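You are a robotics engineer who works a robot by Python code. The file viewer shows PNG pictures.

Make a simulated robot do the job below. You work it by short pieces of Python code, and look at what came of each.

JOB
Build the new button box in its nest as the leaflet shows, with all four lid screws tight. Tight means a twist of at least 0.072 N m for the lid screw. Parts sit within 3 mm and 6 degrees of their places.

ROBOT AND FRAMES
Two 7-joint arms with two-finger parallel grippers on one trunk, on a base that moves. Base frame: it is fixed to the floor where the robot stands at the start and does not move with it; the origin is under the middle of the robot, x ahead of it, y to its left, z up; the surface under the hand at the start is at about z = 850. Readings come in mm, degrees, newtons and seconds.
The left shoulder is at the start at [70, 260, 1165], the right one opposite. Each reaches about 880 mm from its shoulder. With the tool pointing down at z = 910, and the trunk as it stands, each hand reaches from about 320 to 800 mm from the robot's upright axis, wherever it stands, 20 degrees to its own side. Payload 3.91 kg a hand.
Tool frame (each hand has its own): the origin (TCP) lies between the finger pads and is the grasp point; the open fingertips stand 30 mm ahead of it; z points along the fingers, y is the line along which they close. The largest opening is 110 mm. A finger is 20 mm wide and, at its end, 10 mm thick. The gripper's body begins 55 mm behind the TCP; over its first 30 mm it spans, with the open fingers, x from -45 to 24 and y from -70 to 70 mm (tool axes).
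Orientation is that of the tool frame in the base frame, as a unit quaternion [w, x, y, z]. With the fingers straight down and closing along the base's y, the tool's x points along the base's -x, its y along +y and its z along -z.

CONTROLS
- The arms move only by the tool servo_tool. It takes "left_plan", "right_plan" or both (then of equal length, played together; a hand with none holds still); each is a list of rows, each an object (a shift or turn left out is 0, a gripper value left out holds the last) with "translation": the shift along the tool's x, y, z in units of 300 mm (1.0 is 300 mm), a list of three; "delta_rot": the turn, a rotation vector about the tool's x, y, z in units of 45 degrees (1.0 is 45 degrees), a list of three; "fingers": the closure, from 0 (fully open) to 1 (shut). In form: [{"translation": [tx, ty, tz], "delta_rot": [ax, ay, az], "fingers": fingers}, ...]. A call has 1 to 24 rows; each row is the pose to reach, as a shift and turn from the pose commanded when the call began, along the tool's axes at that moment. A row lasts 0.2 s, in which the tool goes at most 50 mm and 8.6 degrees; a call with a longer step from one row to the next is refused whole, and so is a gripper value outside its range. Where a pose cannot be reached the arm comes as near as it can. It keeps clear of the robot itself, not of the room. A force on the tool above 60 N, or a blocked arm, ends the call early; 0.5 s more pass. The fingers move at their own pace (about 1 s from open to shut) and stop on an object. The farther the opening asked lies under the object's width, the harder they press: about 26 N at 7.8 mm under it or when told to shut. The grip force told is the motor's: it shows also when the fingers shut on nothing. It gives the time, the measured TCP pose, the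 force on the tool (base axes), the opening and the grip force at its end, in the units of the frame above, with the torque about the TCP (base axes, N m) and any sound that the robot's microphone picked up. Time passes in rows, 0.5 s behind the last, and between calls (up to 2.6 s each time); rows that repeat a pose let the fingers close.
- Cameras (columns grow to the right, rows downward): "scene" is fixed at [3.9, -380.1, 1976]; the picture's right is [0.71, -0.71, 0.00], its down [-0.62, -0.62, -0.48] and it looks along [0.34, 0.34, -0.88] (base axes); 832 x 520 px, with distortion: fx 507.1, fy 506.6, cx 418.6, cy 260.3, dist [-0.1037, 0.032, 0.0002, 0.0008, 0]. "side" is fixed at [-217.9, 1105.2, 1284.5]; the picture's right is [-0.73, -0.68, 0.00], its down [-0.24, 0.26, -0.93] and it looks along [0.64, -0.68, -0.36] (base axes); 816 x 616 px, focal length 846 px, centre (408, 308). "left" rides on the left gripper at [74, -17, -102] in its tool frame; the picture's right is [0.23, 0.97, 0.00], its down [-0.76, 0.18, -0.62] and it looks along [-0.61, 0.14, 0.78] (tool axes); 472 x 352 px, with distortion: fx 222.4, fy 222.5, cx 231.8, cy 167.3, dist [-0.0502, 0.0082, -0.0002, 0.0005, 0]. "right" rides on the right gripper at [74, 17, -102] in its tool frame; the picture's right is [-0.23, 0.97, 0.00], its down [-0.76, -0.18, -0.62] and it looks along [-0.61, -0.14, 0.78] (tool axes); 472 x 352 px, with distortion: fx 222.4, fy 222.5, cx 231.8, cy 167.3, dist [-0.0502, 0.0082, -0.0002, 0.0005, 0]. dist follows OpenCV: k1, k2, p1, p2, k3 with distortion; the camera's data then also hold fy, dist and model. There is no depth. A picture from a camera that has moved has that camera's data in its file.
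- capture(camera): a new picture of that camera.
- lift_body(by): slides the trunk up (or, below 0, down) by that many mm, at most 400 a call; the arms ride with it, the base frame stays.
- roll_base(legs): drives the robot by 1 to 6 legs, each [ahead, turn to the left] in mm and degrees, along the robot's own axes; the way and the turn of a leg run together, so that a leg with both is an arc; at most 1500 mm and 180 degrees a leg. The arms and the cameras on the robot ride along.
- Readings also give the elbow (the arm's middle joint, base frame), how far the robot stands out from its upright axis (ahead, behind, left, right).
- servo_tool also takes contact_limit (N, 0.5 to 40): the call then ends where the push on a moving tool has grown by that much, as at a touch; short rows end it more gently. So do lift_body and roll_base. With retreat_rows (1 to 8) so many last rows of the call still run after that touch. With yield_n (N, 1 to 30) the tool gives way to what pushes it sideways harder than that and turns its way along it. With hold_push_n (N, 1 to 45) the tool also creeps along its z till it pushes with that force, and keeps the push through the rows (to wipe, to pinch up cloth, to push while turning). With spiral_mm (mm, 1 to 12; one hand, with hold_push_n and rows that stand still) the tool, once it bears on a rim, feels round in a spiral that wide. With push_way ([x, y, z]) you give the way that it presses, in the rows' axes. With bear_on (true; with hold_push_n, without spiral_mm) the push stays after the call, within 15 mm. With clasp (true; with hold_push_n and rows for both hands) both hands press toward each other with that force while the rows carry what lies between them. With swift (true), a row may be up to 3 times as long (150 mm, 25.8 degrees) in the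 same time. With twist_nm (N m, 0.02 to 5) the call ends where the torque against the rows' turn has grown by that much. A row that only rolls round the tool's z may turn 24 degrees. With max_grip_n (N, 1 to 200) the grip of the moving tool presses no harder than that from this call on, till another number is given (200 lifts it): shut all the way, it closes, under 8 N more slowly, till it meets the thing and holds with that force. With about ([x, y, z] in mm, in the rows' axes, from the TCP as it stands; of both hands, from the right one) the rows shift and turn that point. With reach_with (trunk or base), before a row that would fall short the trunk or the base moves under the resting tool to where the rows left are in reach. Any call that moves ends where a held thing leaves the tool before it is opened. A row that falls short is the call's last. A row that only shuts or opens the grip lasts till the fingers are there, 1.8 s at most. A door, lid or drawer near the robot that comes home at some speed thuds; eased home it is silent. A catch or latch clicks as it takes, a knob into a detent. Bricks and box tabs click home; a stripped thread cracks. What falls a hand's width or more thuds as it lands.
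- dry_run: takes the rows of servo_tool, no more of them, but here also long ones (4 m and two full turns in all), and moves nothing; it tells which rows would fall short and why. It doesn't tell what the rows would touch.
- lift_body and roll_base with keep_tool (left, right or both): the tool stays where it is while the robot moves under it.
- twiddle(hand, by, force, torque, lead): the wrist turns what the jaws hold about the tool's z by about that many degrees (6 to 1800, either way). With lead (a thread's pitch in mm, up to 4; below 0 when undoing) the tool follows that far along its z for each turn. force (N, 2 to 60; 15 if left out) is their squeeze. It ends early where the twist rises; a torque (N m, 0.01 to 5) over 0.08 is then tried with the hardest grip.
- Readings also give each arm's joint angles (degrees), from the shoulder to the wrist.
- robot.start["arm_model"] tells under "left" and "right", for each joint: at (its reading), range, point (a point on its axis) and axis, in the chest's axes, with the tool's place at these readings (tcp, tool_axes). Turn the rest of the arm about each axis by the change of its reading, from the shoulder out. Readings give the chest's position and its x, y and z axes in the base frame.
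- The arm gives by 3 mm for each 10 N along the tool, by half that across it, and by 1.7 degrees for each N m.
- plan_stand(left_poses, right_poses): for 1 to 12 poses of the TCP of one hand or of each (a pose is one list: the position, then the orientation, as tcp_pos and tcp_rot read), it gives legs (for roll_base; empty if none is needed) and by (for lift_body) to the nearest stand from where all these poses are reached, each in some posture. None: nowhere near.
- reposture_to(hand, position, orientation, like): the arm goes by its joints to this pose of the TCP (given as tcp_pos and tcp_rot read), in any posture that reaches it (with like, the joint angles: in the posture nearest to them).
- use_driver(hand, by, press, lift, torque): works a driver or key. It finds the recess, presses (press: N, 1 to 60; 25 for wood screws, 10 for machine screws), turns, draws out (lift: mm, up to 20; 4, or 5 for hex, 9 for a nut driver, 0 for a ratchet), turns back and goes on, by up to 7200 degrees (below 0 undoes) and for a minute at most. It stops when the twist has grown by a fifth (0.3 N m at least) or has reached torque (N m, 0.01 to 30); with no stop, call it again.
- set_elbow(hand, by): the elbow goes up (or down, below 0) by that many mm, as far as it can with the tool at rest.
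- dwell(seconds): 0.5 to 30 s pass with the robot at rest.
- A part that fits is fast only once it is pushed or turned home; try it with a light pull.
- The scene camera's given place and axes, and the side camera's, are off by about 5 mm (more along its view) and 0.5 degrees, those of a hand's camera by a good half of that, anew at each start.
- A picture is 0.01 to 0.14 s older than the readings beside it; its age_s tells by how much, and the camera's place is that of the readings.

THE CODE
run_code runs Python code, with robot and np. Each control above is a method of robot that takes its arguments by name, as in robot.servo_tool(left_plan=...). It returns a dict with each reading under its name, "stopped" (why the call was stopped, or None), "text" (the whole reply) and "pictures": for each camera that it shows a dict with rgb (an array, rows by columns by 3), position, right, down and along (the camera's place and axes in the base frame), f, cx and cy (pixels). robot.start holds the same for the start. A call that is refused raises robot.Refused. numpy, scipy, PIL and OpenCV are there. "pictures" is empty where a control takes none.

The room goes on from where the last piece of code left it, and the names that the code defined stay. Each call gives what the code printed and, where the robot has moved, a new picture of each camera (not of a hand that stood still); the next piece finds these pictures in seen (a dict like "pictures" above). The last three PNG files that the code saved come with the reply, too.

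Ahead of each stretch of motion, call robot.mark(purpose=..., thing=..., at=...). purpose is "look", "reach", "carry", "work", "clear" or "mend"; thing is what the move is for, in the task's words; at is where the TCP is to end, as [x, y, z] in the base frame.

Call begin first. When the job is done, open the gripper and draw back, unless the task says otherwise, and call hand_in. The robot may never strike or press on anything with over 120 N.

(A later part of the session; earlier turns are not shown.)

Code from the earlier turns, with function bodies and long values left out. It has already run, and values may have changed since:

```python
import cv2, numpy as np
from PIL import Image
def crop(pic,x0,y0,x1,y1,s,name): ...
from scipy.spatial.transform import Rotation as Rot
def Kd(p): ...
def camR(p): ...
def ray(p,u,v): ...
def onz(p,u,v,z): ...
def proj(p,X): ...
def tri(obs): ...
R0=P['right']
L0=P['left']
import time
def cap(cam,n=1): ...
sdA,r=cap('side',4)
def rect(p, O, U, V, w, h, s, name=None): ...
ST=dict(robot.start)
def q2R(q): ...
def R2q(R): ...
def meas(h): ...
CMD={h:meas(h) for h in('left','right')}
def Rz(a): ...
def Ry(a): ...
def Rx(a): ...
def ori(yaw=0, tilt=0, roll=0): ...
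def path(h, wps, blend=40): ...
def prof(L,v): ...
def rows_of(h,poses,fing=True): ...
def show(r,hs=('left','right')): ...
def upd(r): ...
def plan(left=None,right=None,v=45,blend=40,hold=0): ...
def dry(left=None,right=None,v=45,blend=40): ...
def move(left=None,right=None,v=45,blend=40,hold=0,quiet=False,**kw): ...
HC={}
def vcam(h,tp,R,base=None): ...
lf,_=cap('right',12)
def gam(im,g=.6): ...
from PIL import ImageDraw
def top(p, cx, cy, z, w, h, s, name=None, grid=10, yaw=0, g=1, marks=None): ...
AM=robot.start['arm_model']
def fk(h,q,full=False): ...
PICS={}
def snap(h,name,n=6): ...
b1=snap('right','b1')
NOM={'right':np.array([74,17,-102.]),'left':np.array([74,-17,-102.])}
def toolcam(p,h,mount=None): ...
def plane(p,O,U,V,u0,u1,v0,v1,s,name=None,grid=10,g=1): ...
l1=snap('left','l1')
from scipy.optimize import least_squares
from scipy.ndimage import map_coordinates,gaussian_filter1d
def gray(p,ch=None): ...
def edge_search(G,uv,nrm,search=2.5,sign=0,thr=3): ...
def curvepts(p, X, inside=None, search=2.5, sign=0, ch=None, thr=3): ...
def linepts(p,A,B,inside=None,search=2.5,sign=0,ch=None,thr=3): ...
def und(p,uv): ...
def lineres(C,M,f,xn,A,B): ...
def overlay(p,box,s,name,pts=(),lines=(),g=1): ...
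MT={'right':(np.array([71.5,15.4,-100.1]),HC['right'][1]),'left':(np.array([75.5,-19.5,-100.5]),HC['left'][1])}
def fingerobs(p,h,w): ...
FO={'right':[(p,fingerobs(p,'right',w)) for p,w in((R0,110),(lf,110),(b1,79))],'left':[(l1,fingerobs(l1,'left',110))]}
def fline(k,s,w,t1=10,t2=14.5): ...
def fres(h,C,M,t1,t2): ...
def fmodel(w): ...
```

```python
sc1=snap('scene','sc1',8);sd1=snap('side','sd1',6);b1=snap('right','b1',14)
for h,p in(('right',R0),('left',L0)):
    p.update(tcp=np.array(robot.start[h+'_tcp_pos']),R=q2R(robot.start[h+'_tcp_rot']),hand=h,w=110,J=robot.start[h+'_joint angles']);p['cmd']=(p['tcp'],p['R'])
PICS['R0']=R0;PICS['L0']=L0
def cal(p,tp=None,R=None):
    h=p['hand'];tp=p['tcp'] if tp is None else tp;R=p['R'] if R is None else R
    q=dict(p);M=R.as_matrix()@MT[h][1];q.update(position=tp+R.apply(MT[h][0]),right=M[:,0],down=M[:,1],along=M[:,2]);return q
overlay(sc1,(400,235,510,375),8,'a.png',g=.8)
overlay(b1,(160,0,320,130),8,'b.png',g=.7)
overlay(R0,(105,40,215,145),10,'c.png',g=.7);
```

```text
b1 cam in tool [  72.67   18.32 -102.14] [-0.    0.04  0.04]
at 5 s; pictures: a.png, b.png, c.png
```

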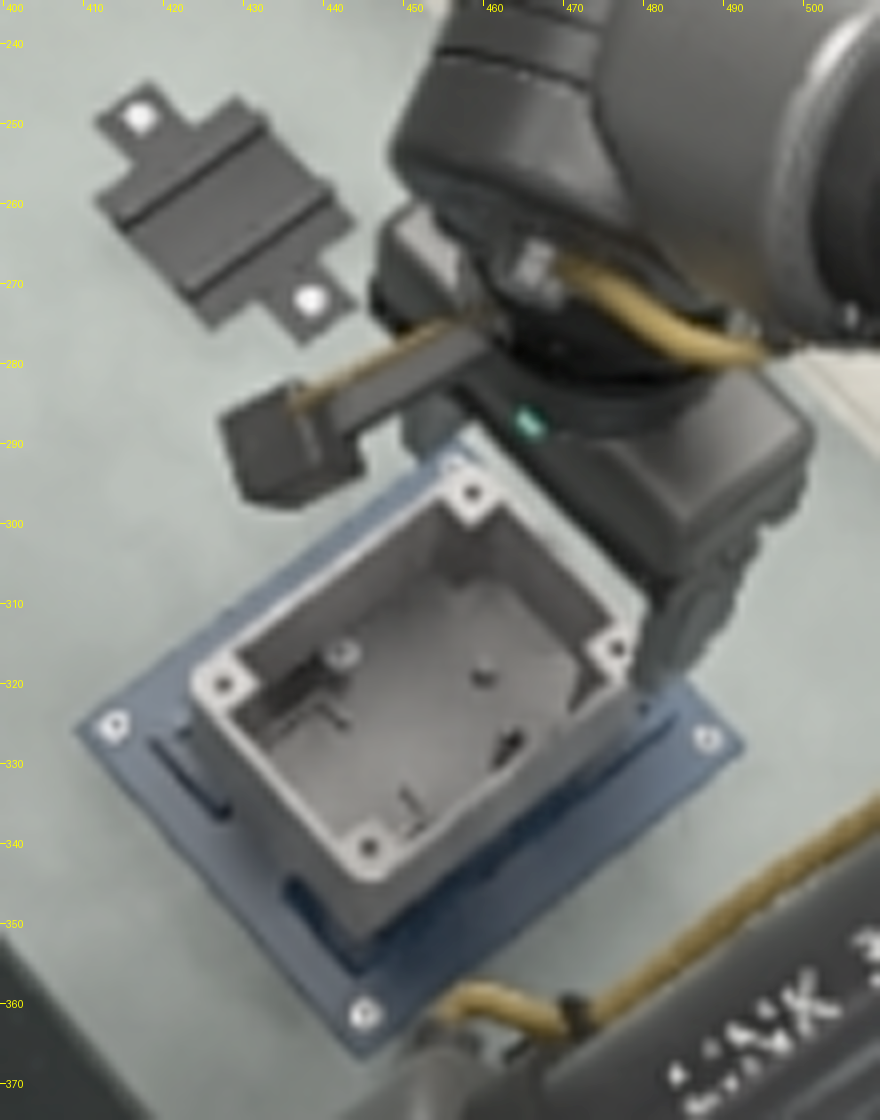

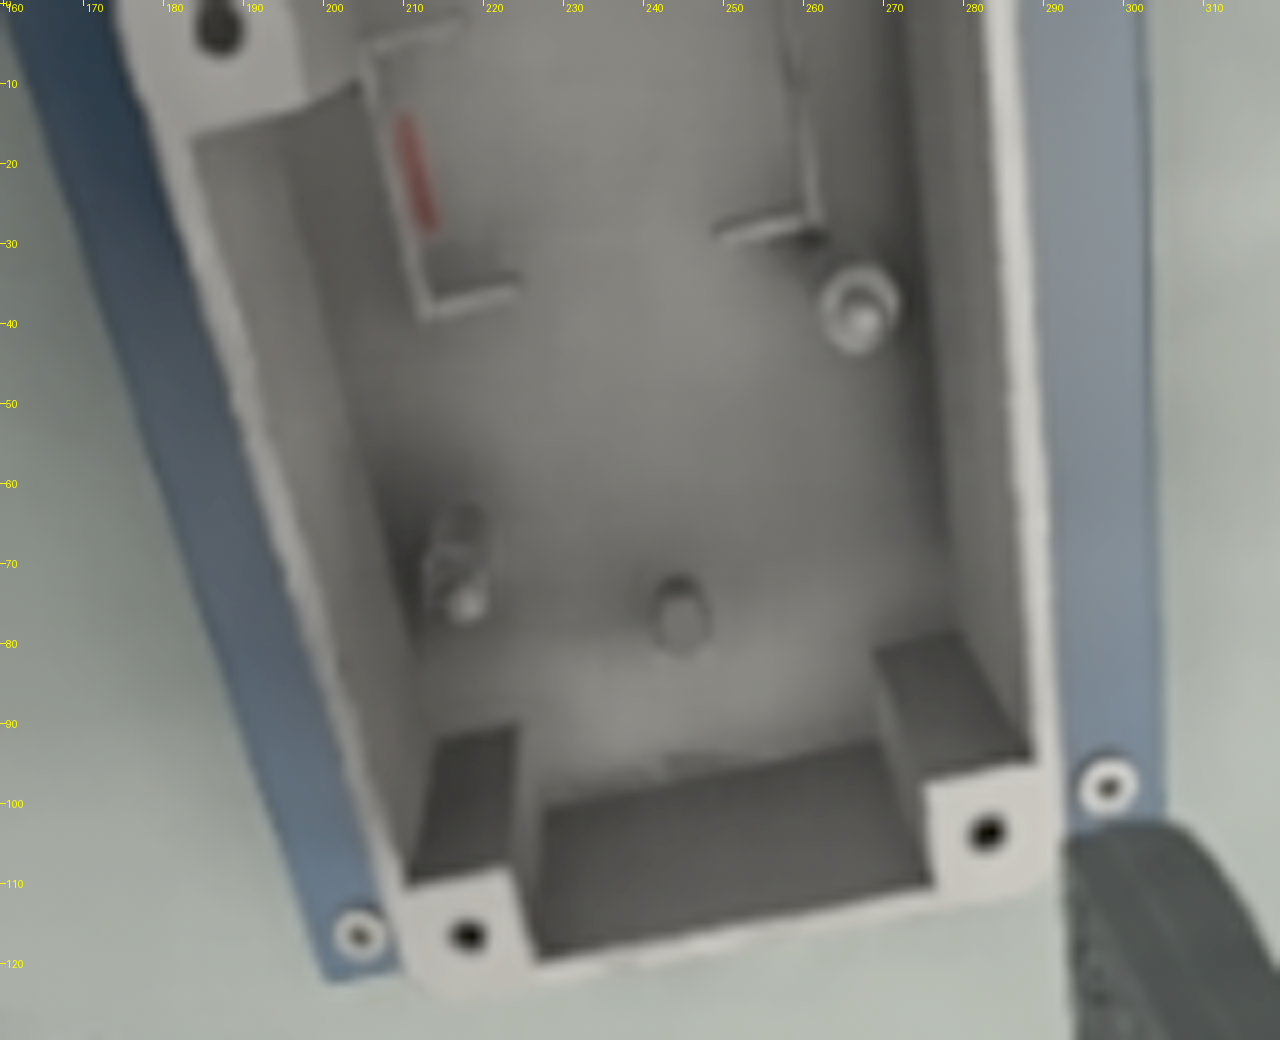

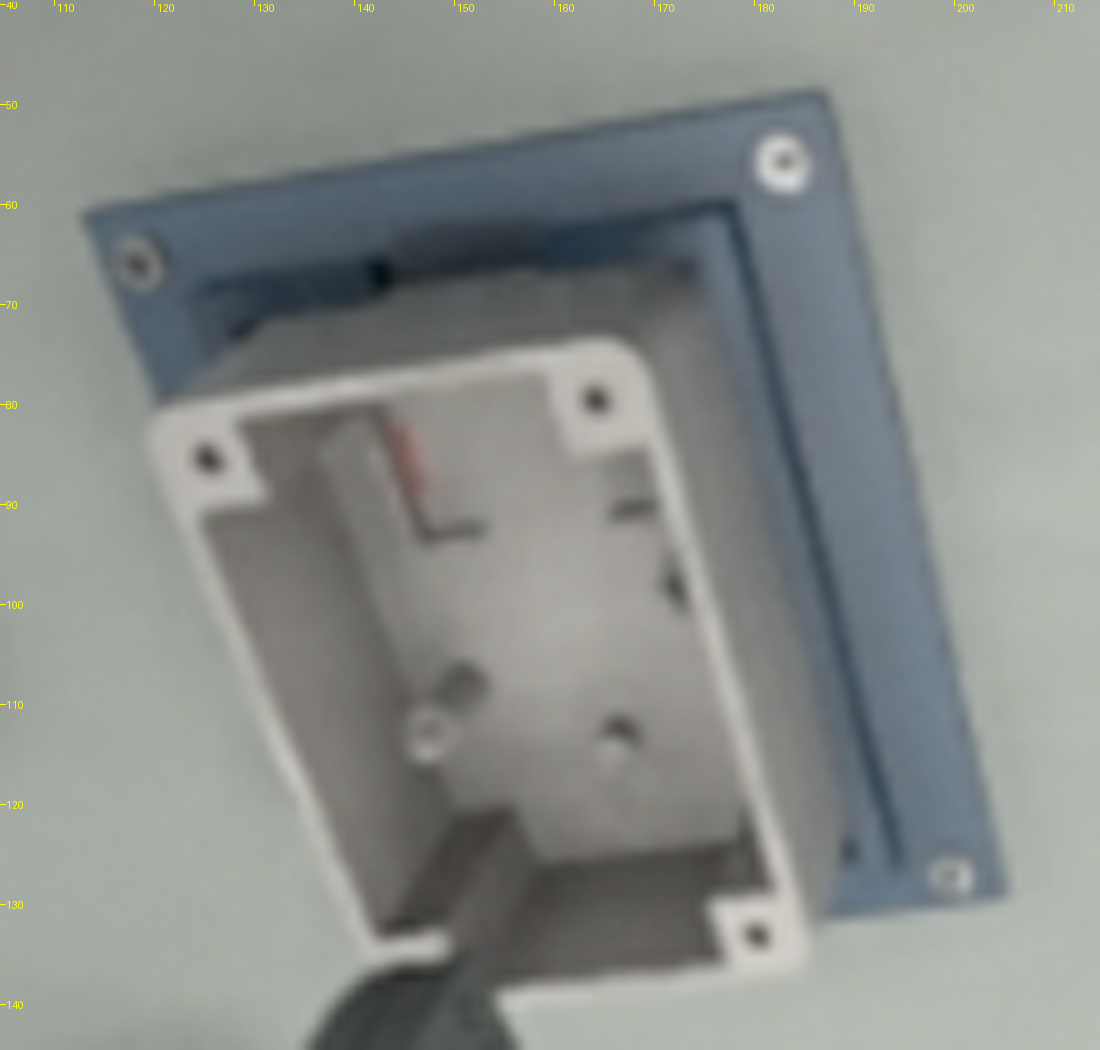

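```python
from scipy.ndimage import gaussian_filter
def blob(p,u,v,rad=2,dark=True,ch=None,win=2.0):
    G=gray(p,ch);k=8;x0=int(round(u))-14;y0=int(round(v))-14
    yy,xx=np.mgrid[0:28*k,0:28*k]/k;P_=map_coordinates(G,[yy+y0,xx+x0],order=1,mode='nearest')
    sg=rad*k*.6;L=gaussian_filter(P_,sg)-gaussian_filter(P_,sg*1.3)
    if not dark:L=-L
    L[np.hypot(xx+x0-u,yy+y0-v)>win]=1e9;i=np.unravel_index(np.argmin(L),L.shape);return (x0+i[1]/k,y0+i[0]/k)
OBS={}
def addobs(n,org,s,d,rad=None,dark=True,sig=.25):
    for k,(x,y) in d.items():
        u,v=org[0]+(x+.5)/s-.5,org[1]+(y+.5)/s-.5
        if rad: u,v=blob(PICS[n],u,v,rad,dark,win=1.2)
        OBS.setdefault(n,{})[k]=(u,v,sig)
addobs('sc1',(400,235),8,dict(hFL=(471,492),hFR=(617,649),hNL=(223,683),hNR=(369,846),nNL=(115,724),nNR=(365,1013),nFR=(708,737)),1)
addobs('b1',(160,0),8,dict(hFR=(468,936),hFL=(987,833),nFR=(360,936),nFL=(1108,787)),2)
addobs('b1',(160,0),8,dict(hNR=(219,29)),sig=.4)
addobs('R0',(105,40),10,dict(hNR=(208,459),hNL=(596,399),hFL=(757,935),nNR=(139,264),nNL=(784,160),nFL=(950,875)),1.3)
Image.fromarray(np.vstack([np.hstack([overlay(sc1,(300,165,390,235),7,None),overlay(R0,(382,25,472,95),7,None)]),np.hstack([overlay(L0,(102,12,192,102),7,None),overlay(L0,(170,120,260,210),7,None)])])).save('a.png')
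Image.fromarray(np.vstack([overlay(sd1,(380,280,520,380),7,None),overlay(sd1,(590,195,730,295),7,None)])).save('b.png')
Image.fromarray(np.hstack([overlay(sd1,(200,280,320,380),7,None),overlay(sc1,(305,60,395,160),7,None)])).save('c.png')
```

```text
at 5 s; pictures: a.png, b.png, c.png
```

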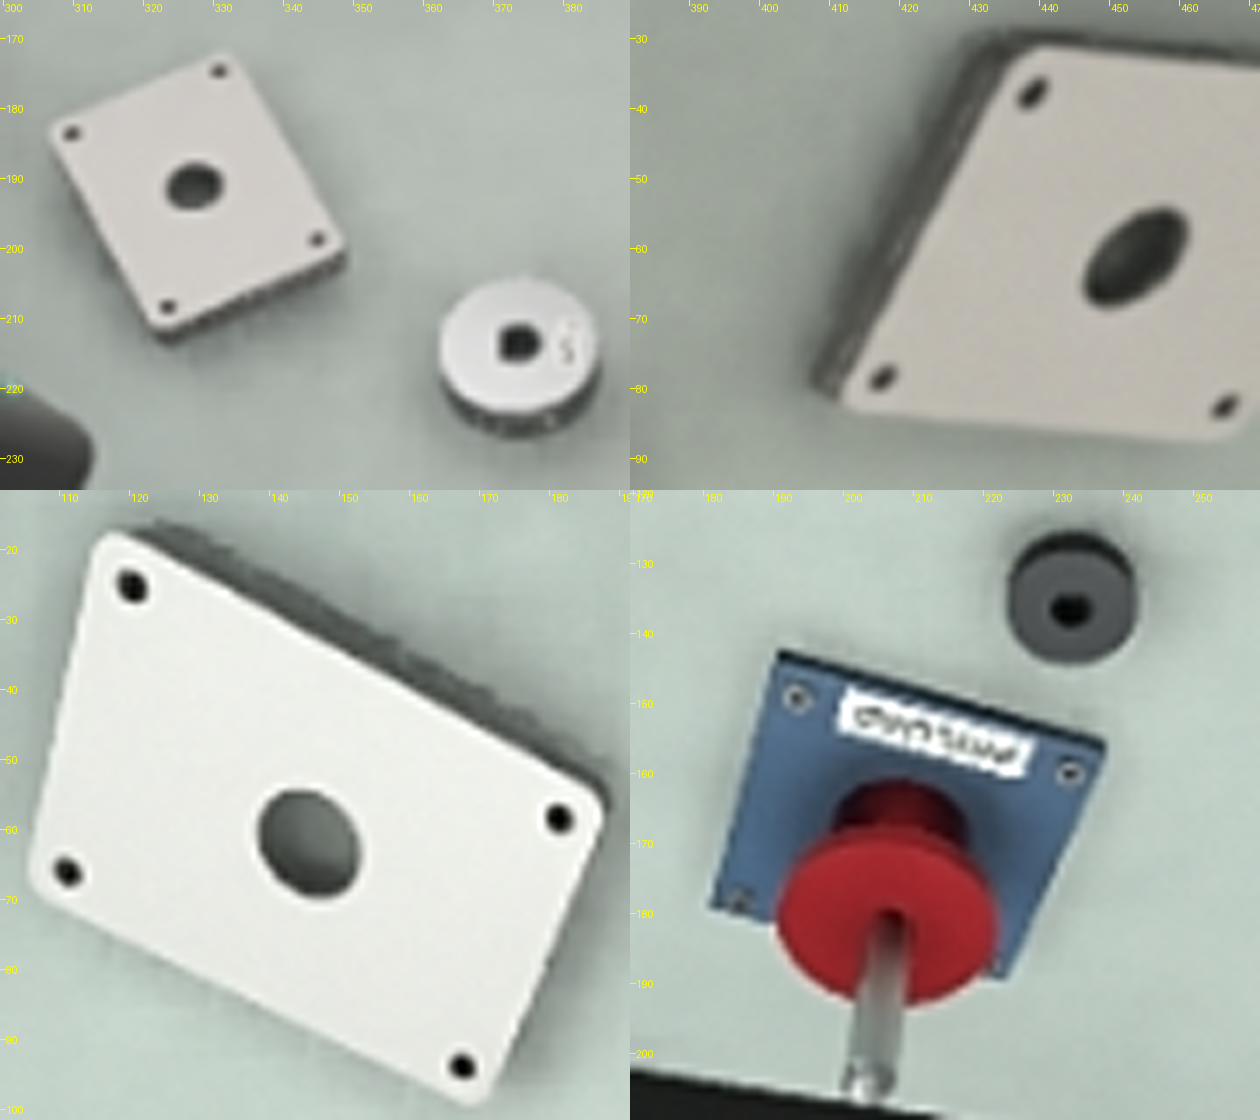

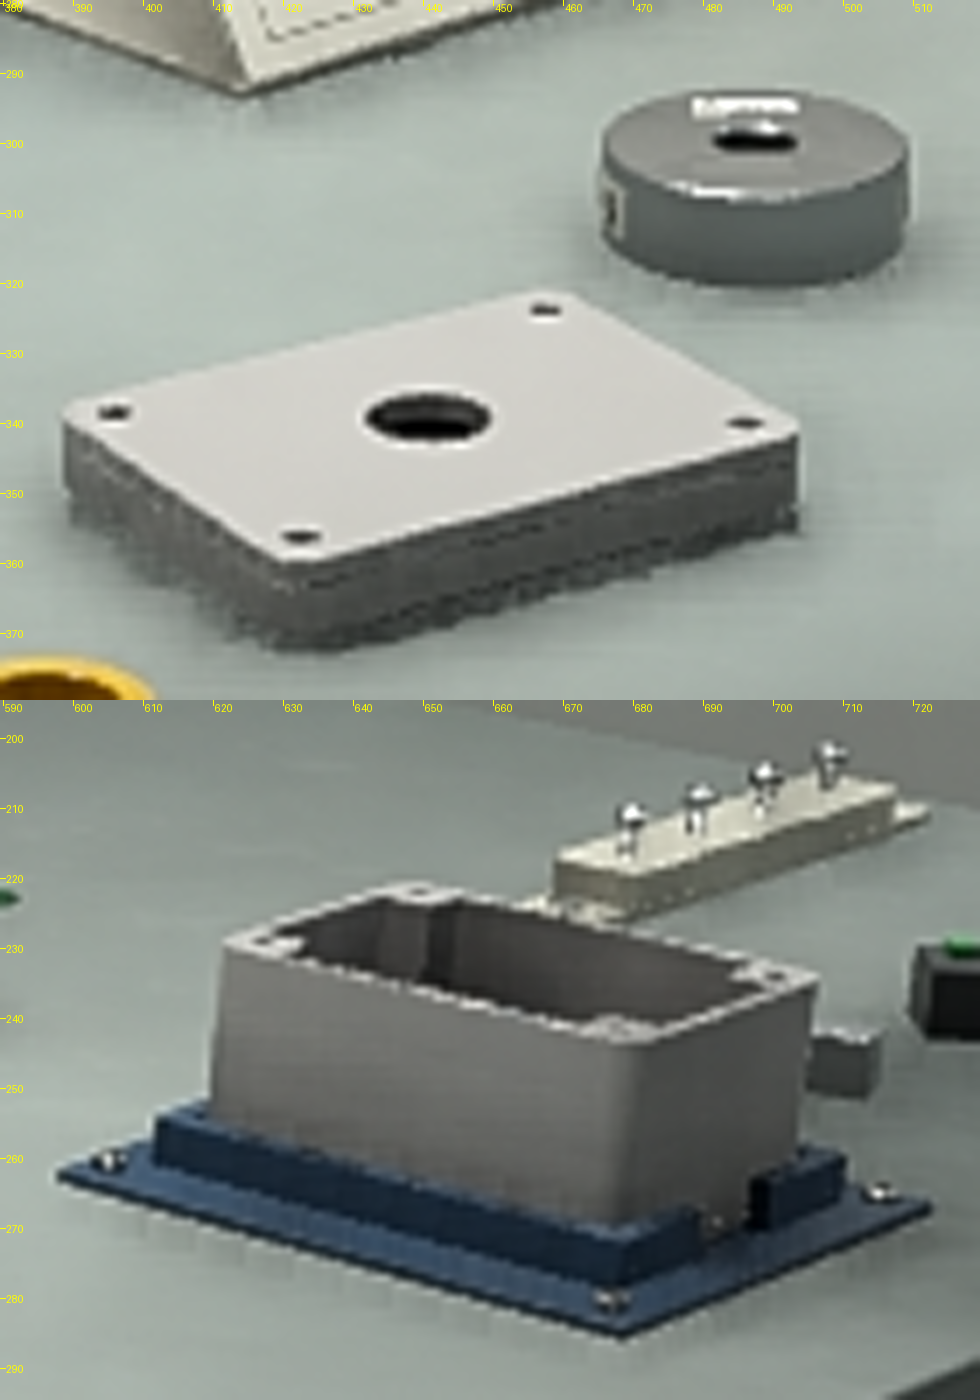

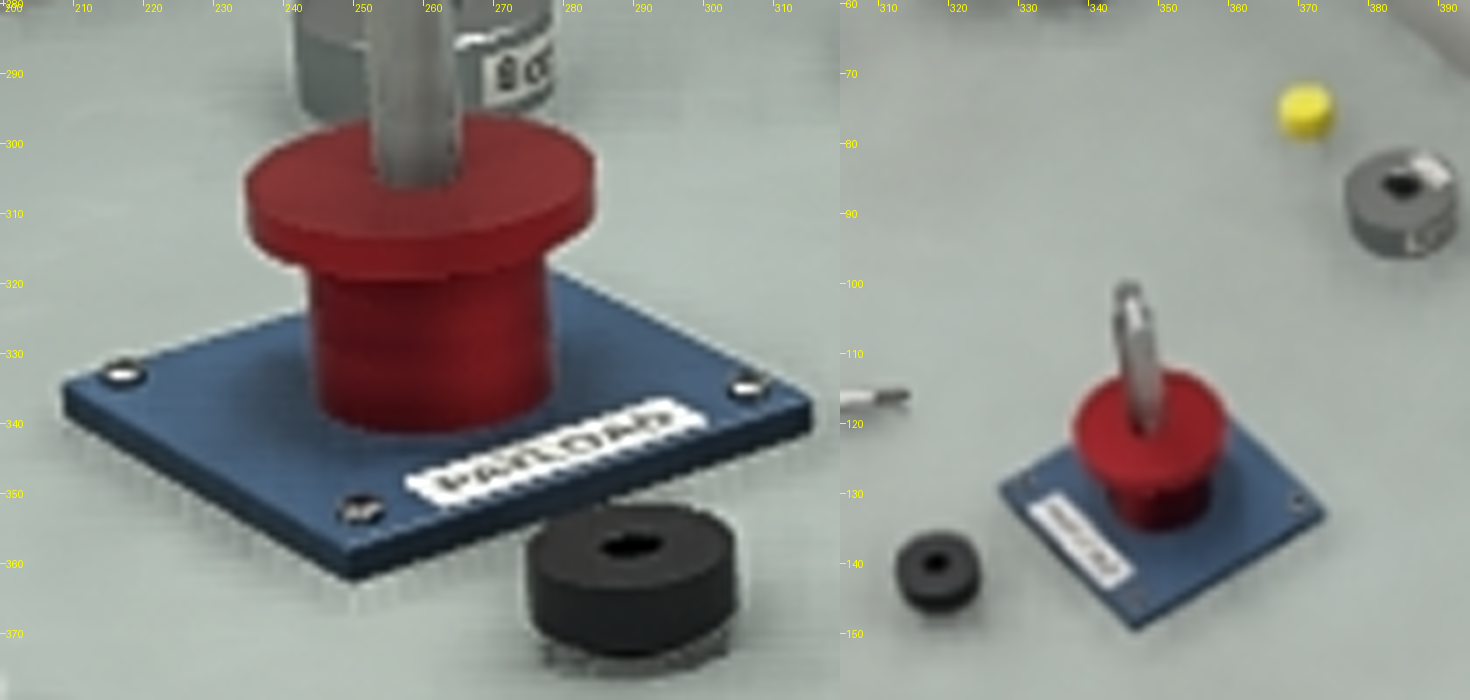

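```python
addobs('sc1',(300,165),7,dict(lA=(219,71),lB=(317,239),lC=(167,306),lD=(72,133)),1)
addobs('R0',(382,25),7,dict(lC=(403,93),lB=(252,378),lA=(595,406)),1.8)
addobs('L0',(102,12),7,dict(lC=(132,96),lB=(68,382),lD=(559,328),lA=(462,577)),2)
addobs('sd1',(380,280),7,dict(lA=(114,412),lB=(545,310),lC=(745,423),lD=(300,537)),1.8)
addobs('sc1',(305,60),7,dict(ring=(95,563),pFR=(460,501)),sig=.35);addobs('sd1',(200,280),7,dict(ring=(631,545),pNL=(360,506),pNR=(747,382)),sig=.5)
addobs('L0',(170,120),7,dict(ring=(441,119),pNL=(440,282),pNR=(166,207),pFR=(109,412)),sig=.35)
addobs('sd1',(590,195),7,dict(hFR=(420,191),hNR=(774,276),hFL=(263,241),hNL=(618,328),nFL=(110,457),nNL=(611,595),nNR=(880,489)),sig=.6)
SG={'FL':(1,1),'FR':(1,-1),'NL':(-1,1),'NR':(-1,-1)};LS={'A':(1,-1),'B':(-1,-1),'C':(-1,1),'D':(1,1)}
PAR={'box':np.array([364,-126,905,-5.8]),'ab':np.array([46.5,31.5]),'nest':np.array([364,-126,856,-5.5,63,54]),'lid':np.array([405,372,866,74.]),
 'scene':np.zeros(6),'side':np.zeros(6),'Mright':np.r_[MT['right'][0],0,0,0],'Mleft':np.r_[MT['left'][0],0,0,0],'ft':np.array([8.4,13.1])}
def rv(d): return Rot.from_rotvec(np.radians(d))
def getcam(n,Q=None):
    Q=Q or PAR;p=PICS[n];q=dict(p)
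    if 'hand' in p:
        h=p['hand'];d=Q.get('P'+n,np.zeros(6));R=rv(d[3:])*p['R'];m=Q['M'+h];C=p['tcp']+d[:3]+R.apply(m[:3]);M=(R*rv(m[3:])).as_matrix()@HC[h][1]
    else:
        d=Q['scene' if p['rgb'].shape[1]==832 else 'side'];C=p['position']+d[:3];M=rv(d[3:]).as_matrix()@camR(p)
    q.update(position=C,right=M[:,0],down=M[:,1],along=M[:,2],M=M);return q
def rot2(a,x,y): c,s=np.cos(np.radians(a)),np.sin(np.radians(a));return np.array([c*x-s*y,s*x+c*y,0])
def lm(k,Q=None):
    Q=Q or PAR
    if k[0]=='h' and k[1:] in SG: s=SG[k[1:]];return Q['box'][:3]+rot2(Q['box'][3],s[0]*Q['ab'][0],s[1]*Q['ab'][1])
    if k[0]=='n' and k[1:] in SG: s=SG[k[1:]];return Q['nest'][:3]+rot2(Q['nest'][3],s[0]*Q['nest'][4],s[1]*Q['nest'][5])
    if k[0]=='l' and k[1:] in LS: s=LS[k[1:]];return Q['lid'][:3]+rot2(Q['lid'][3],s[0]*Q['ab'][0],s[1]*Q['ab'][1])
    return Q['L'+k]
def BA(verbose=True):
    for n,o in OBS.items():
        if 'hand' in PICS[n]: PAR.setdefault('P'+n,np.zeros(6))
    use={n:{} for n in OBS}
    for n,o in OBS.items():
        for k in o:
            try: lm(k)
            except KeyError:
                ob=[(getcam(m),*OBS[m][k][:2]) for m in OBS if k in OBS[m]]
                if len(ob)<2: continue
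                PAR['L'+k]=tri(ob)[0]
            use[n][k]=o[k]
    U={n:(list(o),und(PICS[n],[v[:2] for v in o.values()])[:,:2],np.array([v[2] for v in o.values()])) for n,o in use.items() if o}
    FU={h:[(und(p,pts),k,s,w) for p,o in FO[h] for k,s,w,pts in o if len(pts)] for h in FO}
    keys=list(PAR);ix=np.cumsum([0]+[len(PAR[k]) for k in keys])
    unp=lambda x:{k:x[a:b] for k,a,b in zip(keys,ix[:-1],ix[1:])}
    def f(x,det=False):
        Q=unp(x);r=[];D={}
        for n,(ks,xy,sg) in U.items():
            c=getcam(n,Q);X=(np.array([lm(k,Q) for k in ks])-c['position'])@c['M'];e=(X[:,:2]/X[:,2:]-xy)*c['f'];r.append((e/sg[:,None]).ravel());D[n]=dict(zip(ks,np.linalg.norm(e,axis=1).round(2).tolist()))
        if det: return D
        for k in keys:
            if k[0]=='P': r.append(Q[k]/[1,1,1,.12,.12,.12])
        for k in('scene','side'): r.append(Q[k]/[6,6,6,.5,.5,.5])
        for h in FU:
            m=Q['M'+h];M=rv(m[3:]).as_matrix()@HC[h][1];r.append(m[3:]/.3)
            for xn,k,s,w in FU[h]: r.append(lineres(m[:3],M,222.4,xn,*fline(k,s,w,*Q['ft']))/(1.3 if k in('far','bot') else 3))
        return np.concatenate(r)
    s=least_squares(f,np.concatenate([PAR[k] for k in keys]).astype(float),loss='soft_l1',f_scale=2);PAR.update(unp(s.x))
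    sg=unp(np.sqrt(np.diag(np.linalg.pinv(s.jac.T@s.jac))))
    for h in MT: m=PAR['M'+h];MT[h]=(m[:3],rv(m[3:]).as_matrix()@HC[h][1])
    if verbose:
        for k in keys: print(k,PAR[k],'+-',sg[k])
        for n,d in f(s.x,True).items(): print(n,d)
BA()
def toB(X): return Rz(-PAR['box'][3]).apply(np.array(X,float)-PAR['box'][:3])
def frB(X): return Rz(PAR['box'][3]).apply(np.array(X,float))+PAR['box'][:3]
def zp(org,s,x,y): return org[0]+(x+.5)/s-.5,org[1]+(y+.5)/s-.5
cb,cr,cs=getcam('b1'),getcam('R0'),getcam('sc1')
B=lambda x,y:(cb,*zp((160,0),8,x,y));Rr=lambda x,y:(cr,*zp((105,40),10,x,y));S=lambda x,y:(cs,*zp((400,235),8,x,y))
for k,o in dict(postbaseFR=[B(520,722),Rr(517,805)],pinR=[B(466,606),Rr(425,750),S(519,729)],pinL=[B(863,319),S(343,648)],ribFR=[B(427,312),Rr(424,545)],red=[B(417,175),Rr(408,455)],pegtop=[B(683,628),Rr(613,750),S(487,665)]).items():
    X,e=tri(o);print(k,toB(X),e)
```

```text
box [ 365.39 -128.4   904.8    -5.92] +- [0.88 0.87 1.14 0.17]
ab [46.43 31.22] +- [0.14 0.12]
nest [ 365.53 -128.31  854.24   -5.89   66.26   56.12] +- [0.98 0.92 1.31 0.16 0.26 0.24]
lid [407.48 368.5  863.75  73.93] +- [1.1  1.01 1.26 0.15]
scene [ 7.36  4.22 -4.05 -0.27  0.37 -0.17] +- [4.67 3.37 3.86 0.18 0.24 0.12]
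side [ 0.72  2.55 -2.79  0.27  0.17 -0.29] +- [3.35 3.15 3.46 0.12 0.19 0.13]
Mright [  70.99   15.85 -101.57    0.01   -0.01    0.08] +- [0.33 0.35 0.32 0.1  0.17 0.11]
Mleft [  75.32  -19.53 -100.71    0.07    0.01    0.02] +- [0.41 0.56 0.45 0.16 0.2  0.17]
ft [ 8.38 13.  ] +- [0.2  0.14]
Pb1 [ 0.28  0.25 -0.64 -0.   -0.05 -0.03] +- [0.77 0.83 0.84 0.11 0.12 0.11]
PR0 [-0.23 -0.56  0.29 -0.03  0.07  0.04] +- [0.76 0.77 0.76 0.1  0.12 0.1 ]
PL0 [-0.25  0.12  0.53  0.01 -0.   -0.02] +- [0.89 0.92 0.9  0.11 0.11 0.11]
Lring [506.65 528.6  862.25] +- [1.54 1.4  1.58]
LpFR [639.12 451.25 854.74] +- [2.21 1.57 2.36]
LpNL [564.15 541.93 856.42] +- [1.89 1.54 1.74]
LpNR [556.09 459.72 856.46] +- [1.86 1.44 1.74]
sc1 {'hFL': 0.09, 'hFR': 0.12, 'hNL': 0.17, 'hNR': 0.2, 'nNL': 0.05, 'nNR': 0.13, 'nFR': 0.7, 'lA': 0.15, 'lB': 0.14, 'lC': 0.03, 'lD': 0.11, 'ring': 0.05, 'pFR': 0.02}
b1 {'hFR': 0.07, 'hFL': 0.11, 'nFR': 0.12, 'nFL': 0.2, 'hNR': 0.1}
R0 {'hNR': 0.23, 'hNL': 0.17, 'hFL': 0.07, 'nNR': 0.03, 'nNL': 0.22, 'nFL': 0.96, 'lC': 0.01, 'lB': 0.02, 'lA': 0.04}
L0 {'lC': 0.15, 'lB': 0.08, 'lD': 0.09, 'lA': 0.04, 'ring': 0.04, 'pNL': 0.09, 'pNR': 0.13, 'pFR': 0.01}
sd1 {'lA': 0.28, 'lB': 0.12, 'lC': 0.19, 'lD': 0.21, 'ring': 0.03, 'pNL': 0.11, 'pNR': 0.18, 'hFR': 0.46, 'hNR': 0.13, 'hFL': 0.25, 'hNL': 0.45, 'nFL': 0.5, 'nNL': 0.11, 'nNR': 0.4}
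postbaseFR [ 39.5  -24.83 -51.41] [0.07, 0.07]
pinR [ 15.51 -25.7  -24.7 ] [0.71, 0.72, 0.77]
pinL [ -4.75  26.64 -30.71] [0.07, 0.07]
ribFR [-13.4  -23.89 -49.31] [0.2, 0.2]
red [-28.14 -21.8  -51.77] [0.36, 0.36]
pegtop [ 28.81  -0.14 -45.05] [0.85, 0.72, 0.14]
at 5 s; pictures: none, as the robot has not moved
```

```python
def stretch(im,lo=1,hi=99):
    a,b=np.percentile(im[im.sum(2)>0],[lo,hi]);return np.clip((im-a)/(b-a)*255,0,255).astype(np.uint8)
def btop(c,dz,name=None,cx=0,cy=0,w=90,h=120,s=8,g=1,grid=10,marks=None):
    X=frB([cx,cy,dz]);return top(c,X[0],X[1],X[2],w,h,s,name,grid,PAR['box'][3],g,marks)
cb2=dict(cb);cb2['rgb']=np.clip((cb['rgb'].astype(float)-35)*2.6,0,255).astype(np.uint8)
Image.fromarray(np.hstack([btop(cb,0),btop(cr,0)])).save('a.png')
Image.fromarray(np.hstack([btop(cb2,-48.5),btop(cb2,-30)])).save('b.png')
Image.fromarray(np.hstack([top(c,275,-311,866,70,60,7,grid=10) for c in(cb,cr,cs)])).save('c.png')
```

```text
at 5 s; pictures: a.png, b.png, c.png
```

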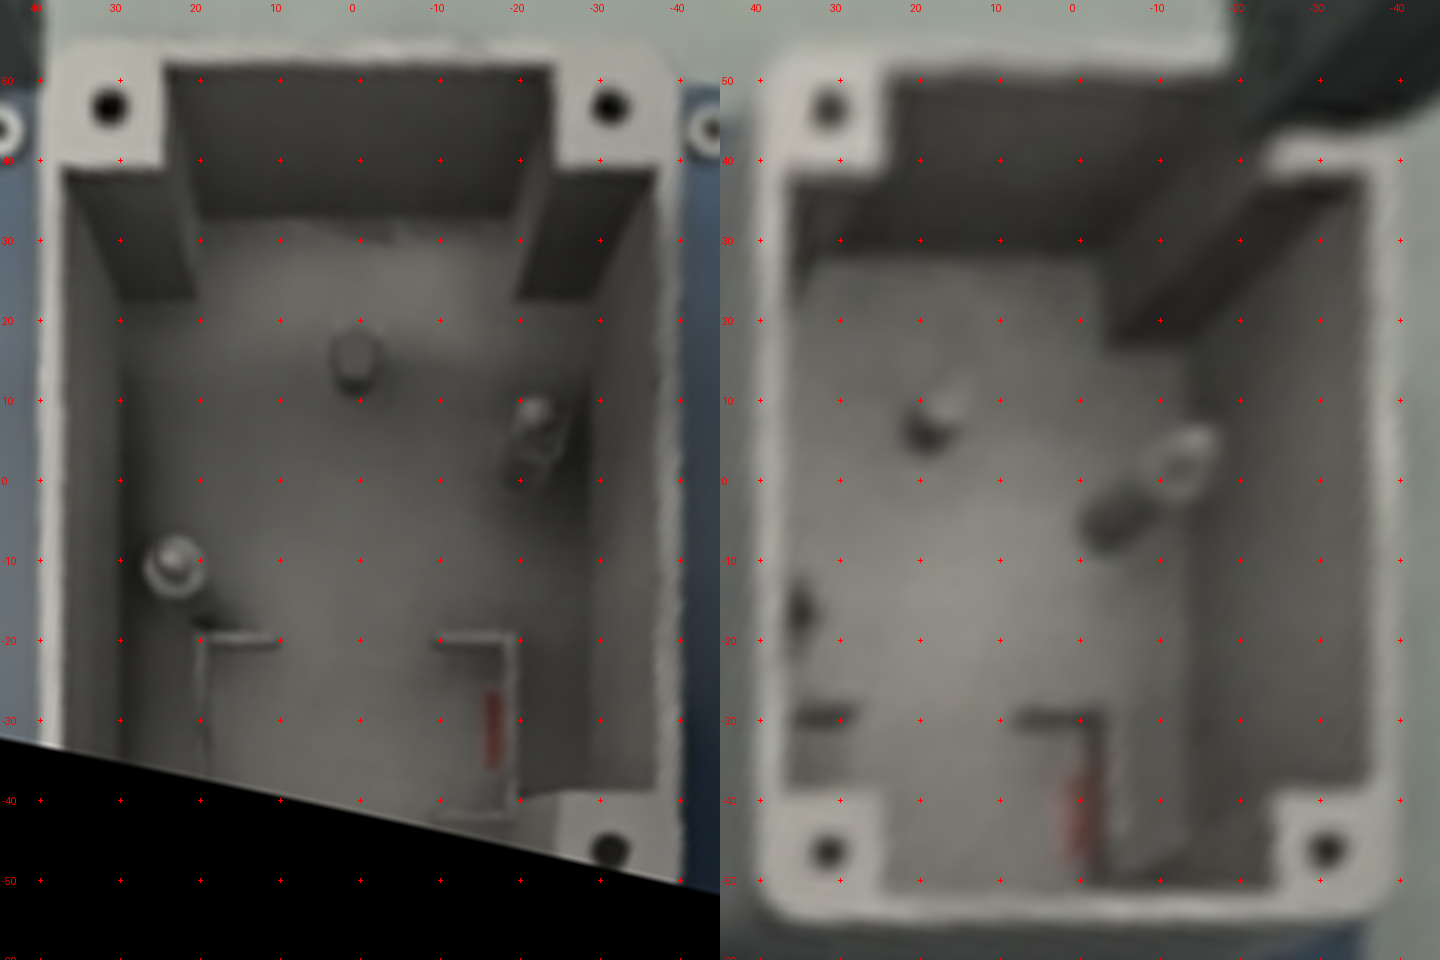

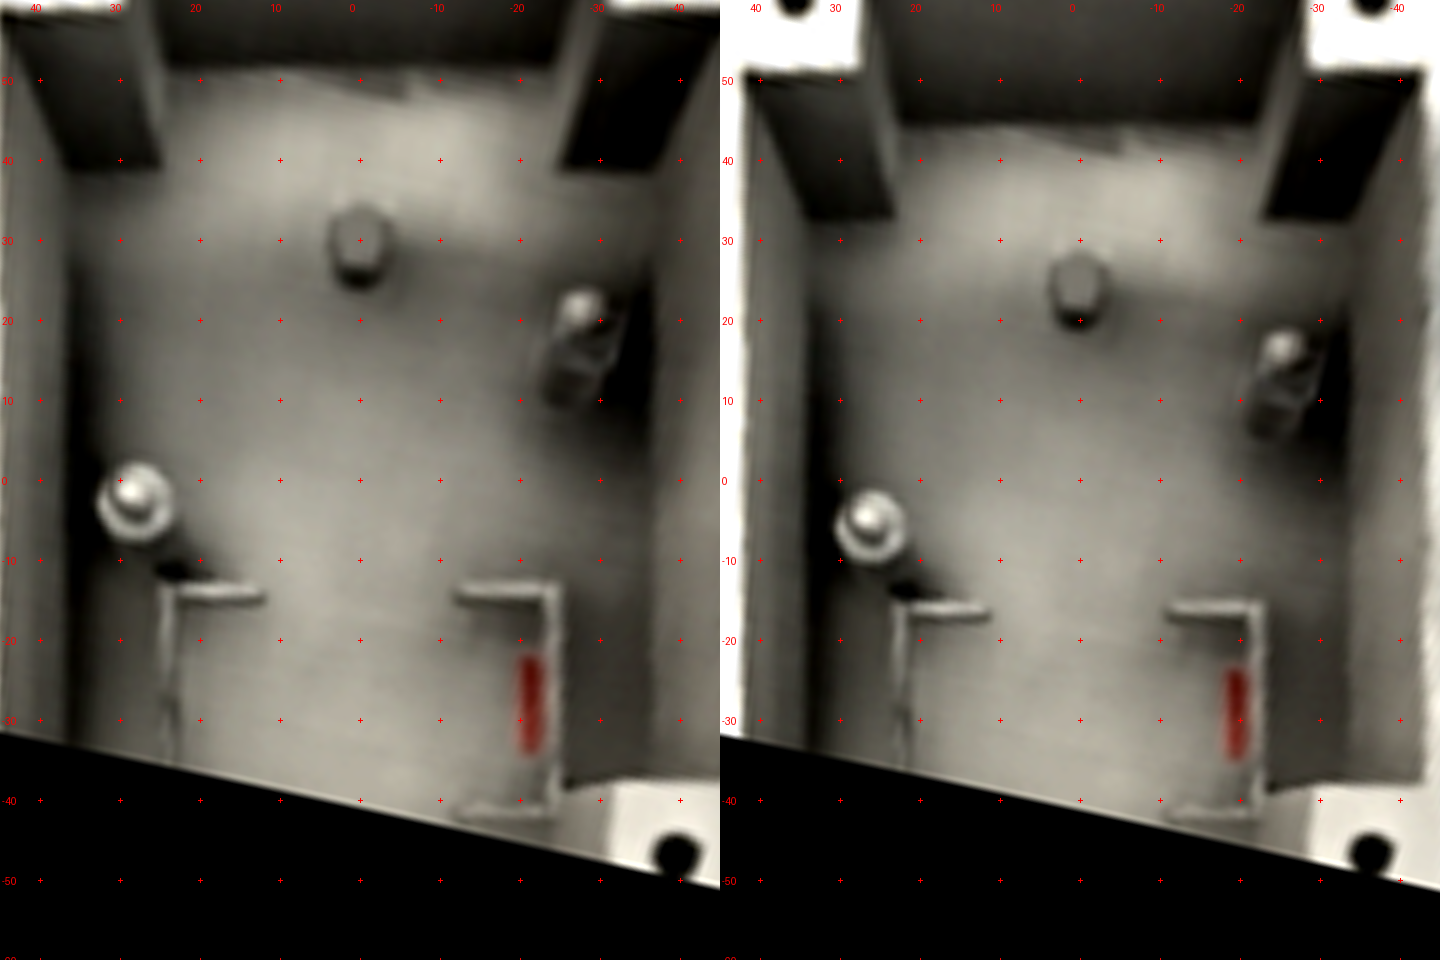

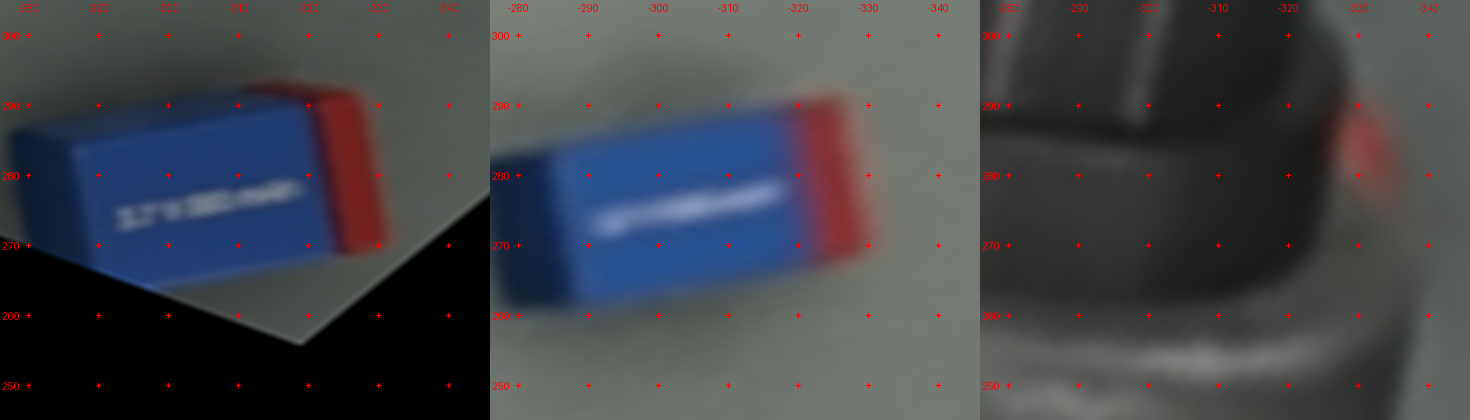

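```python
BY=PAR['box'][3]
Rb=ori(-80.5)
Rplace=Rz(BY)*Ry(10)*ori(-90)
print(Rplace.apply([0,0,1]))
d=robot.dry_run(right_plan=rows_of('right',[(np.array([276,-310,930.]),Rb,42),(np.array([276,-310,885.]),Rb,42),(np.array([276,-310,960.]),Rb,42),(frB([-15,0,55]),Rplace,42),(frB([-22,0,-14]),Rplace,42)]));print(d['text'])
for yaw in(0,30,60,-30):
    d=robot.dry_run(left_plan=rows_of('left',[(np.array([403,802,930.]),ori(yaw),50),(np.array([403,802,881.]),ori(yaw),50),(np.array([403,802,1000.]),ori(yaw),50),(frB([28,0,80]),ori(BY),50),(frB([28,0,-20]),ori(BY),50)]));print(yaw,d['text'])
```

```text
[-0.17  0.02 -0.98]
right hand would fall short: row 1, 2, 3, 4 (row 1: joint 3, 4 at its end (1 is at the shoulder); short by 132.0 mm and 46.0 degrees; another posture of the arm reaches the last pose; with reach_with the robot looks for a place from which the rows are in reach)
0 left hand would fall short: row 4, 5 (row 4: joint 2, 7 at its end (1 is at the shoulder); short by 422.0 mm and 2.0 degrees; no clear posture reaches the last pose from here; it does with the base -100.0 mm ahead and 0.0 to the left; it does with the tool turned by [-19.0, 23.0, 0.0] degrees about the base axes; with reach_with the robot looks for a place from which the rows are in reach)
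30 left hand would fall short: row 4, 5 (row 4: joint 7 at its end (1 is at the shoulder); short by 509.0 mm and 20.0 degrees; no clear posture reaches the last pose from here; it does with the base -100.0 mm ahead and 0.0 to the left; it does with the tool turned by [-19.0, 23.0, 0.0] degrees about the base axes; with reach_with the robot looks for a place from which the rows are in reach)
60 left hand would fall short: row 4, 5 (row 4: joint 5, 7 at its end (1 is at the shoulder); short by 610.0 mm and 43.0 degrees; no clear posture reaches the last pose from here; it does with the base -100.0 mm ahead and 0.0 to the left; it does with the tool turned by [-19.0, 23.0, 0.0] degrees about the base axes; with reach_with the robot looks for a place from which the rows are in reach)
-30 left hand would fall short: row 4, 5 (row 4: joint 2, 7 at its end (1 is at the shoulder); short by 358.0 mm and 10.0 degrees; no clear posture reaches the last pose from here; it does with the base -100.0 mm ahead and 0.0 to the left; it does with the tool turned by [-19.0, 23.0, 0.0] degrees about the base axes; with reach_with the robot looks for a place from which the rows are in reach)
at 5 s; pictures: scene, side
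```

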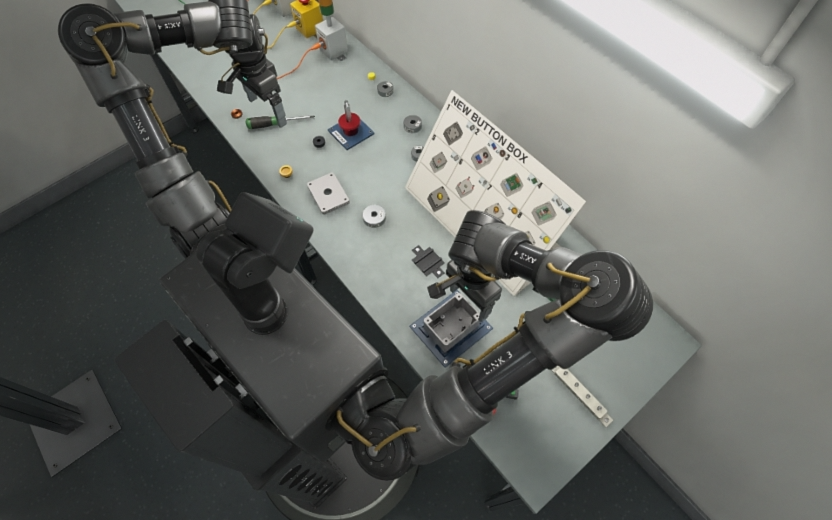

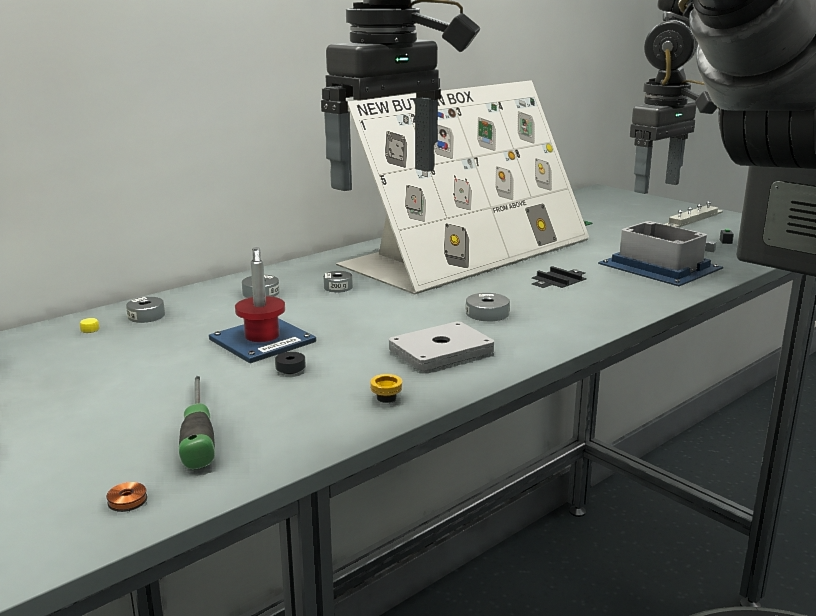

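```python
def _rod(a,t):
    K=np.array([[0,-a[2],a[1]],[a[2],0,-a[0]],[-a[1],a[0],0]]);return np.eye(3)+np.sin(t)*K+(1-np.cos(t))*K@K
AMn={h:dict(pt=np.array(m['point']),ax=np.array(m['axis'])/np.linalg.norm(m['axis'],axis=1)[:,None],at=np.array(m['at']),rg=np.array(m['range']),tcp=np.array(m['tcp']),T=Rot.from_matrix(np.array(m['tool_axes']).T).as_matrix()) for h,m in AM.items()}
def fkb(h,q):
    m=AMn[h];N=len(q);R=np.tile(np.eye(3),(N,1,1));t=np.zeros((N,3));P_=[];A=[]
    for i in range(7):
        p0,a=m['pt'][i],m['ax'][i];P_.append(R@p0+t);A.append(R@a)
        K=np.array([[0,-a[2],a[1]],[a[2],0,-a[0]],[-a[1],a[0],0]]);th=np.radians(q[:,i]-m['at'][i])[:,None,None]
        Q=np.eye(3)+np.sin(th)*K+(1-np.cos(th))*(K@K);t=t+np.einsum('nij,nj->ni',R,p0-Q@p0);R=R@Q
    return R@m['tcp']+t,R@m['T'],np.stack(P_,1),np.stack(A,1)
def ikb(h,p,R,q0=None,N=300,it=60,seed=0,mg=3):
    m=AMn[h];lo,hi=m['rg'][:,0]+mg,m['rg'][:,1]-mg
    q=np.random.default_rng(seed).uniform(lo,hi,(N,7)) if q0 is None else np.atleast_2d(np.array(q0,float)).copy()
    Rm=R.as_matrix()
    for k in range(it):
        t,T,P_,A=fkb(h,q);e=np.c_[(p-t)/300,Rot.from_matrix(Rm@T.transpose(0,2,1)).as_rotvec()]
        J=np.concatenate([np.cross(A,t[:,None]-P_)/300,A],2).transpose(0,2,1)
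        for _ in range(2):
            dq=np.einsum('nji,nj->ni',J,np.linalg.solve(J@J.transpose(0,2,1)+np.eye(6)*(1e-4+.05*(e*e).sum(1))[:,None,None],e[...,None])[...,0])
            blk=((q<=lo+1e-6)&(dq<0))|((q>=hi-1e-6)&(dq>0));J=J*~blk[:,None,:]
        q=np.clip(q+np.degrees(dq),lo,hi)
    ok=np.linalg.norm(e,axis=1)<2e-3
    return q[ok],P_[ok]
def tochest(p,R,st):
    x,y,hd,z=st;return Rz(-hd).apply(np.array(p,float)-[x,y,z]),Rz(-hd)*R
def bodyclear(P_):
    # rough distance of arm (beyond shoulder) from chest box / head, chest frame
    seg=np.concatenate([P_[:,1:2]+(P_[:,3:4]-P_[:,1:2])*np.linspace(.3,1,5)[None,:,None],P_[:,3:4]+(P_[:,4:5]-P_[:,3:4])*np.linspace(0,1,4)[None,:,None],P_[:,5:6]],1)
    d=[]
    for lo,hi in(([-110,-185,-200],[135,185,75]),([-40,-90,75],[170,90,350])):
        d.append(np.linalg.norm(np.maximum(0,np.maximum(np.array(lo)-seg,seg-np.array(hi))),axis=2).min(1))
    return np.min(d,0)-50
def best(h,p,R,st,j7=False,N=150):
    q,P_=ikb(h,*tochest(p,R,st),N=N,it=40)
    if not len(q): return -1,None
    rg=AMn[h]['rg'];n=7 if j7 else 6;mg=np.minimum(q-rg[:,0],rg[:,1]-q)[:,:n].min(1);mg=np.minimum(mg,bodyclear(P_));mg=np.minimum(mg,(P_[:,3,2]+st[3]-930));i=np.argmax(mg);return mg[i],q[i]
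KP=[('right','bat',[276,-310,885],Rb),('right','batP',frB([-22,0,-14]),Rplace),('right','board',[645,-255,885],ori(-6)),('right','boxR',frB([0,0,5]),ori(-6)),('right','sw',[345,-330,885],ori(-55)),('right','scr',[455,-490,900],ori(-96)),('right','drv',frB([0,0,190]),ori(-96)),
('left','coil',[403,802,881],ori(90)),('left','boxL',frB([28,0,-20]),ori(-6)),('left','boxL2',frB([0,0,40]),ori(-6)),('left','lid',[407,368,885],ori(74)),('left','drv',[435,715,885],ori(143))]
t0=time.time()
print([k[1] for k in KP])
for hd in(0,-15,-30):
    for z in(1165,1300,1420):
        print(hd,z,[int(best(h,p,R,(0,0,hd,z))[0]) for h,n,p,R in KP])
print(time.time()-t0)
```

```text
['bat', 'batP', 'board', 'boxR', 'sw', 'scr', 'drv', 'coil', 'boxL', 'boxL2', 'lid', 'drv']
0 1165 [-1, 12, 19, 9, 3, 18, 12, 14, -1, -4, 16, 24]
0 1300 [4, 24, 14, 20, 16, 23, 8, 27, -1, -1, 23, 26]
0 1420 [26, 22, 26, 9, 31, 34, 14, -1, -45, -41, 29, 30]
-15 1165 [-1, 23, 12, 21, 16, 14, 26, 39, 17, 17, 7, 35]
-15 1300 [15, 22, 11, 19, 23, 23, 23, 28, 15, 14, 20, 32]
-15 1420 [25, 20, -1, 15, 28, 30, 21, -1, 8, 13, 38, 35]
-30 1165 [16, 9, -1, -11, 23, 19, 6, 23, 22, 16, -1, 35]
-30 1300 [22, 6, -1, 3, 20, 17, 7, 20, 21, 24, 15, 51]
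-30 1420 [26, -3, -1, 2, 20, 25, 8, -1, 26, 21, 33, 33]
6.614662170410156
at 5 s; pictures: none, as the robot has not moved
```

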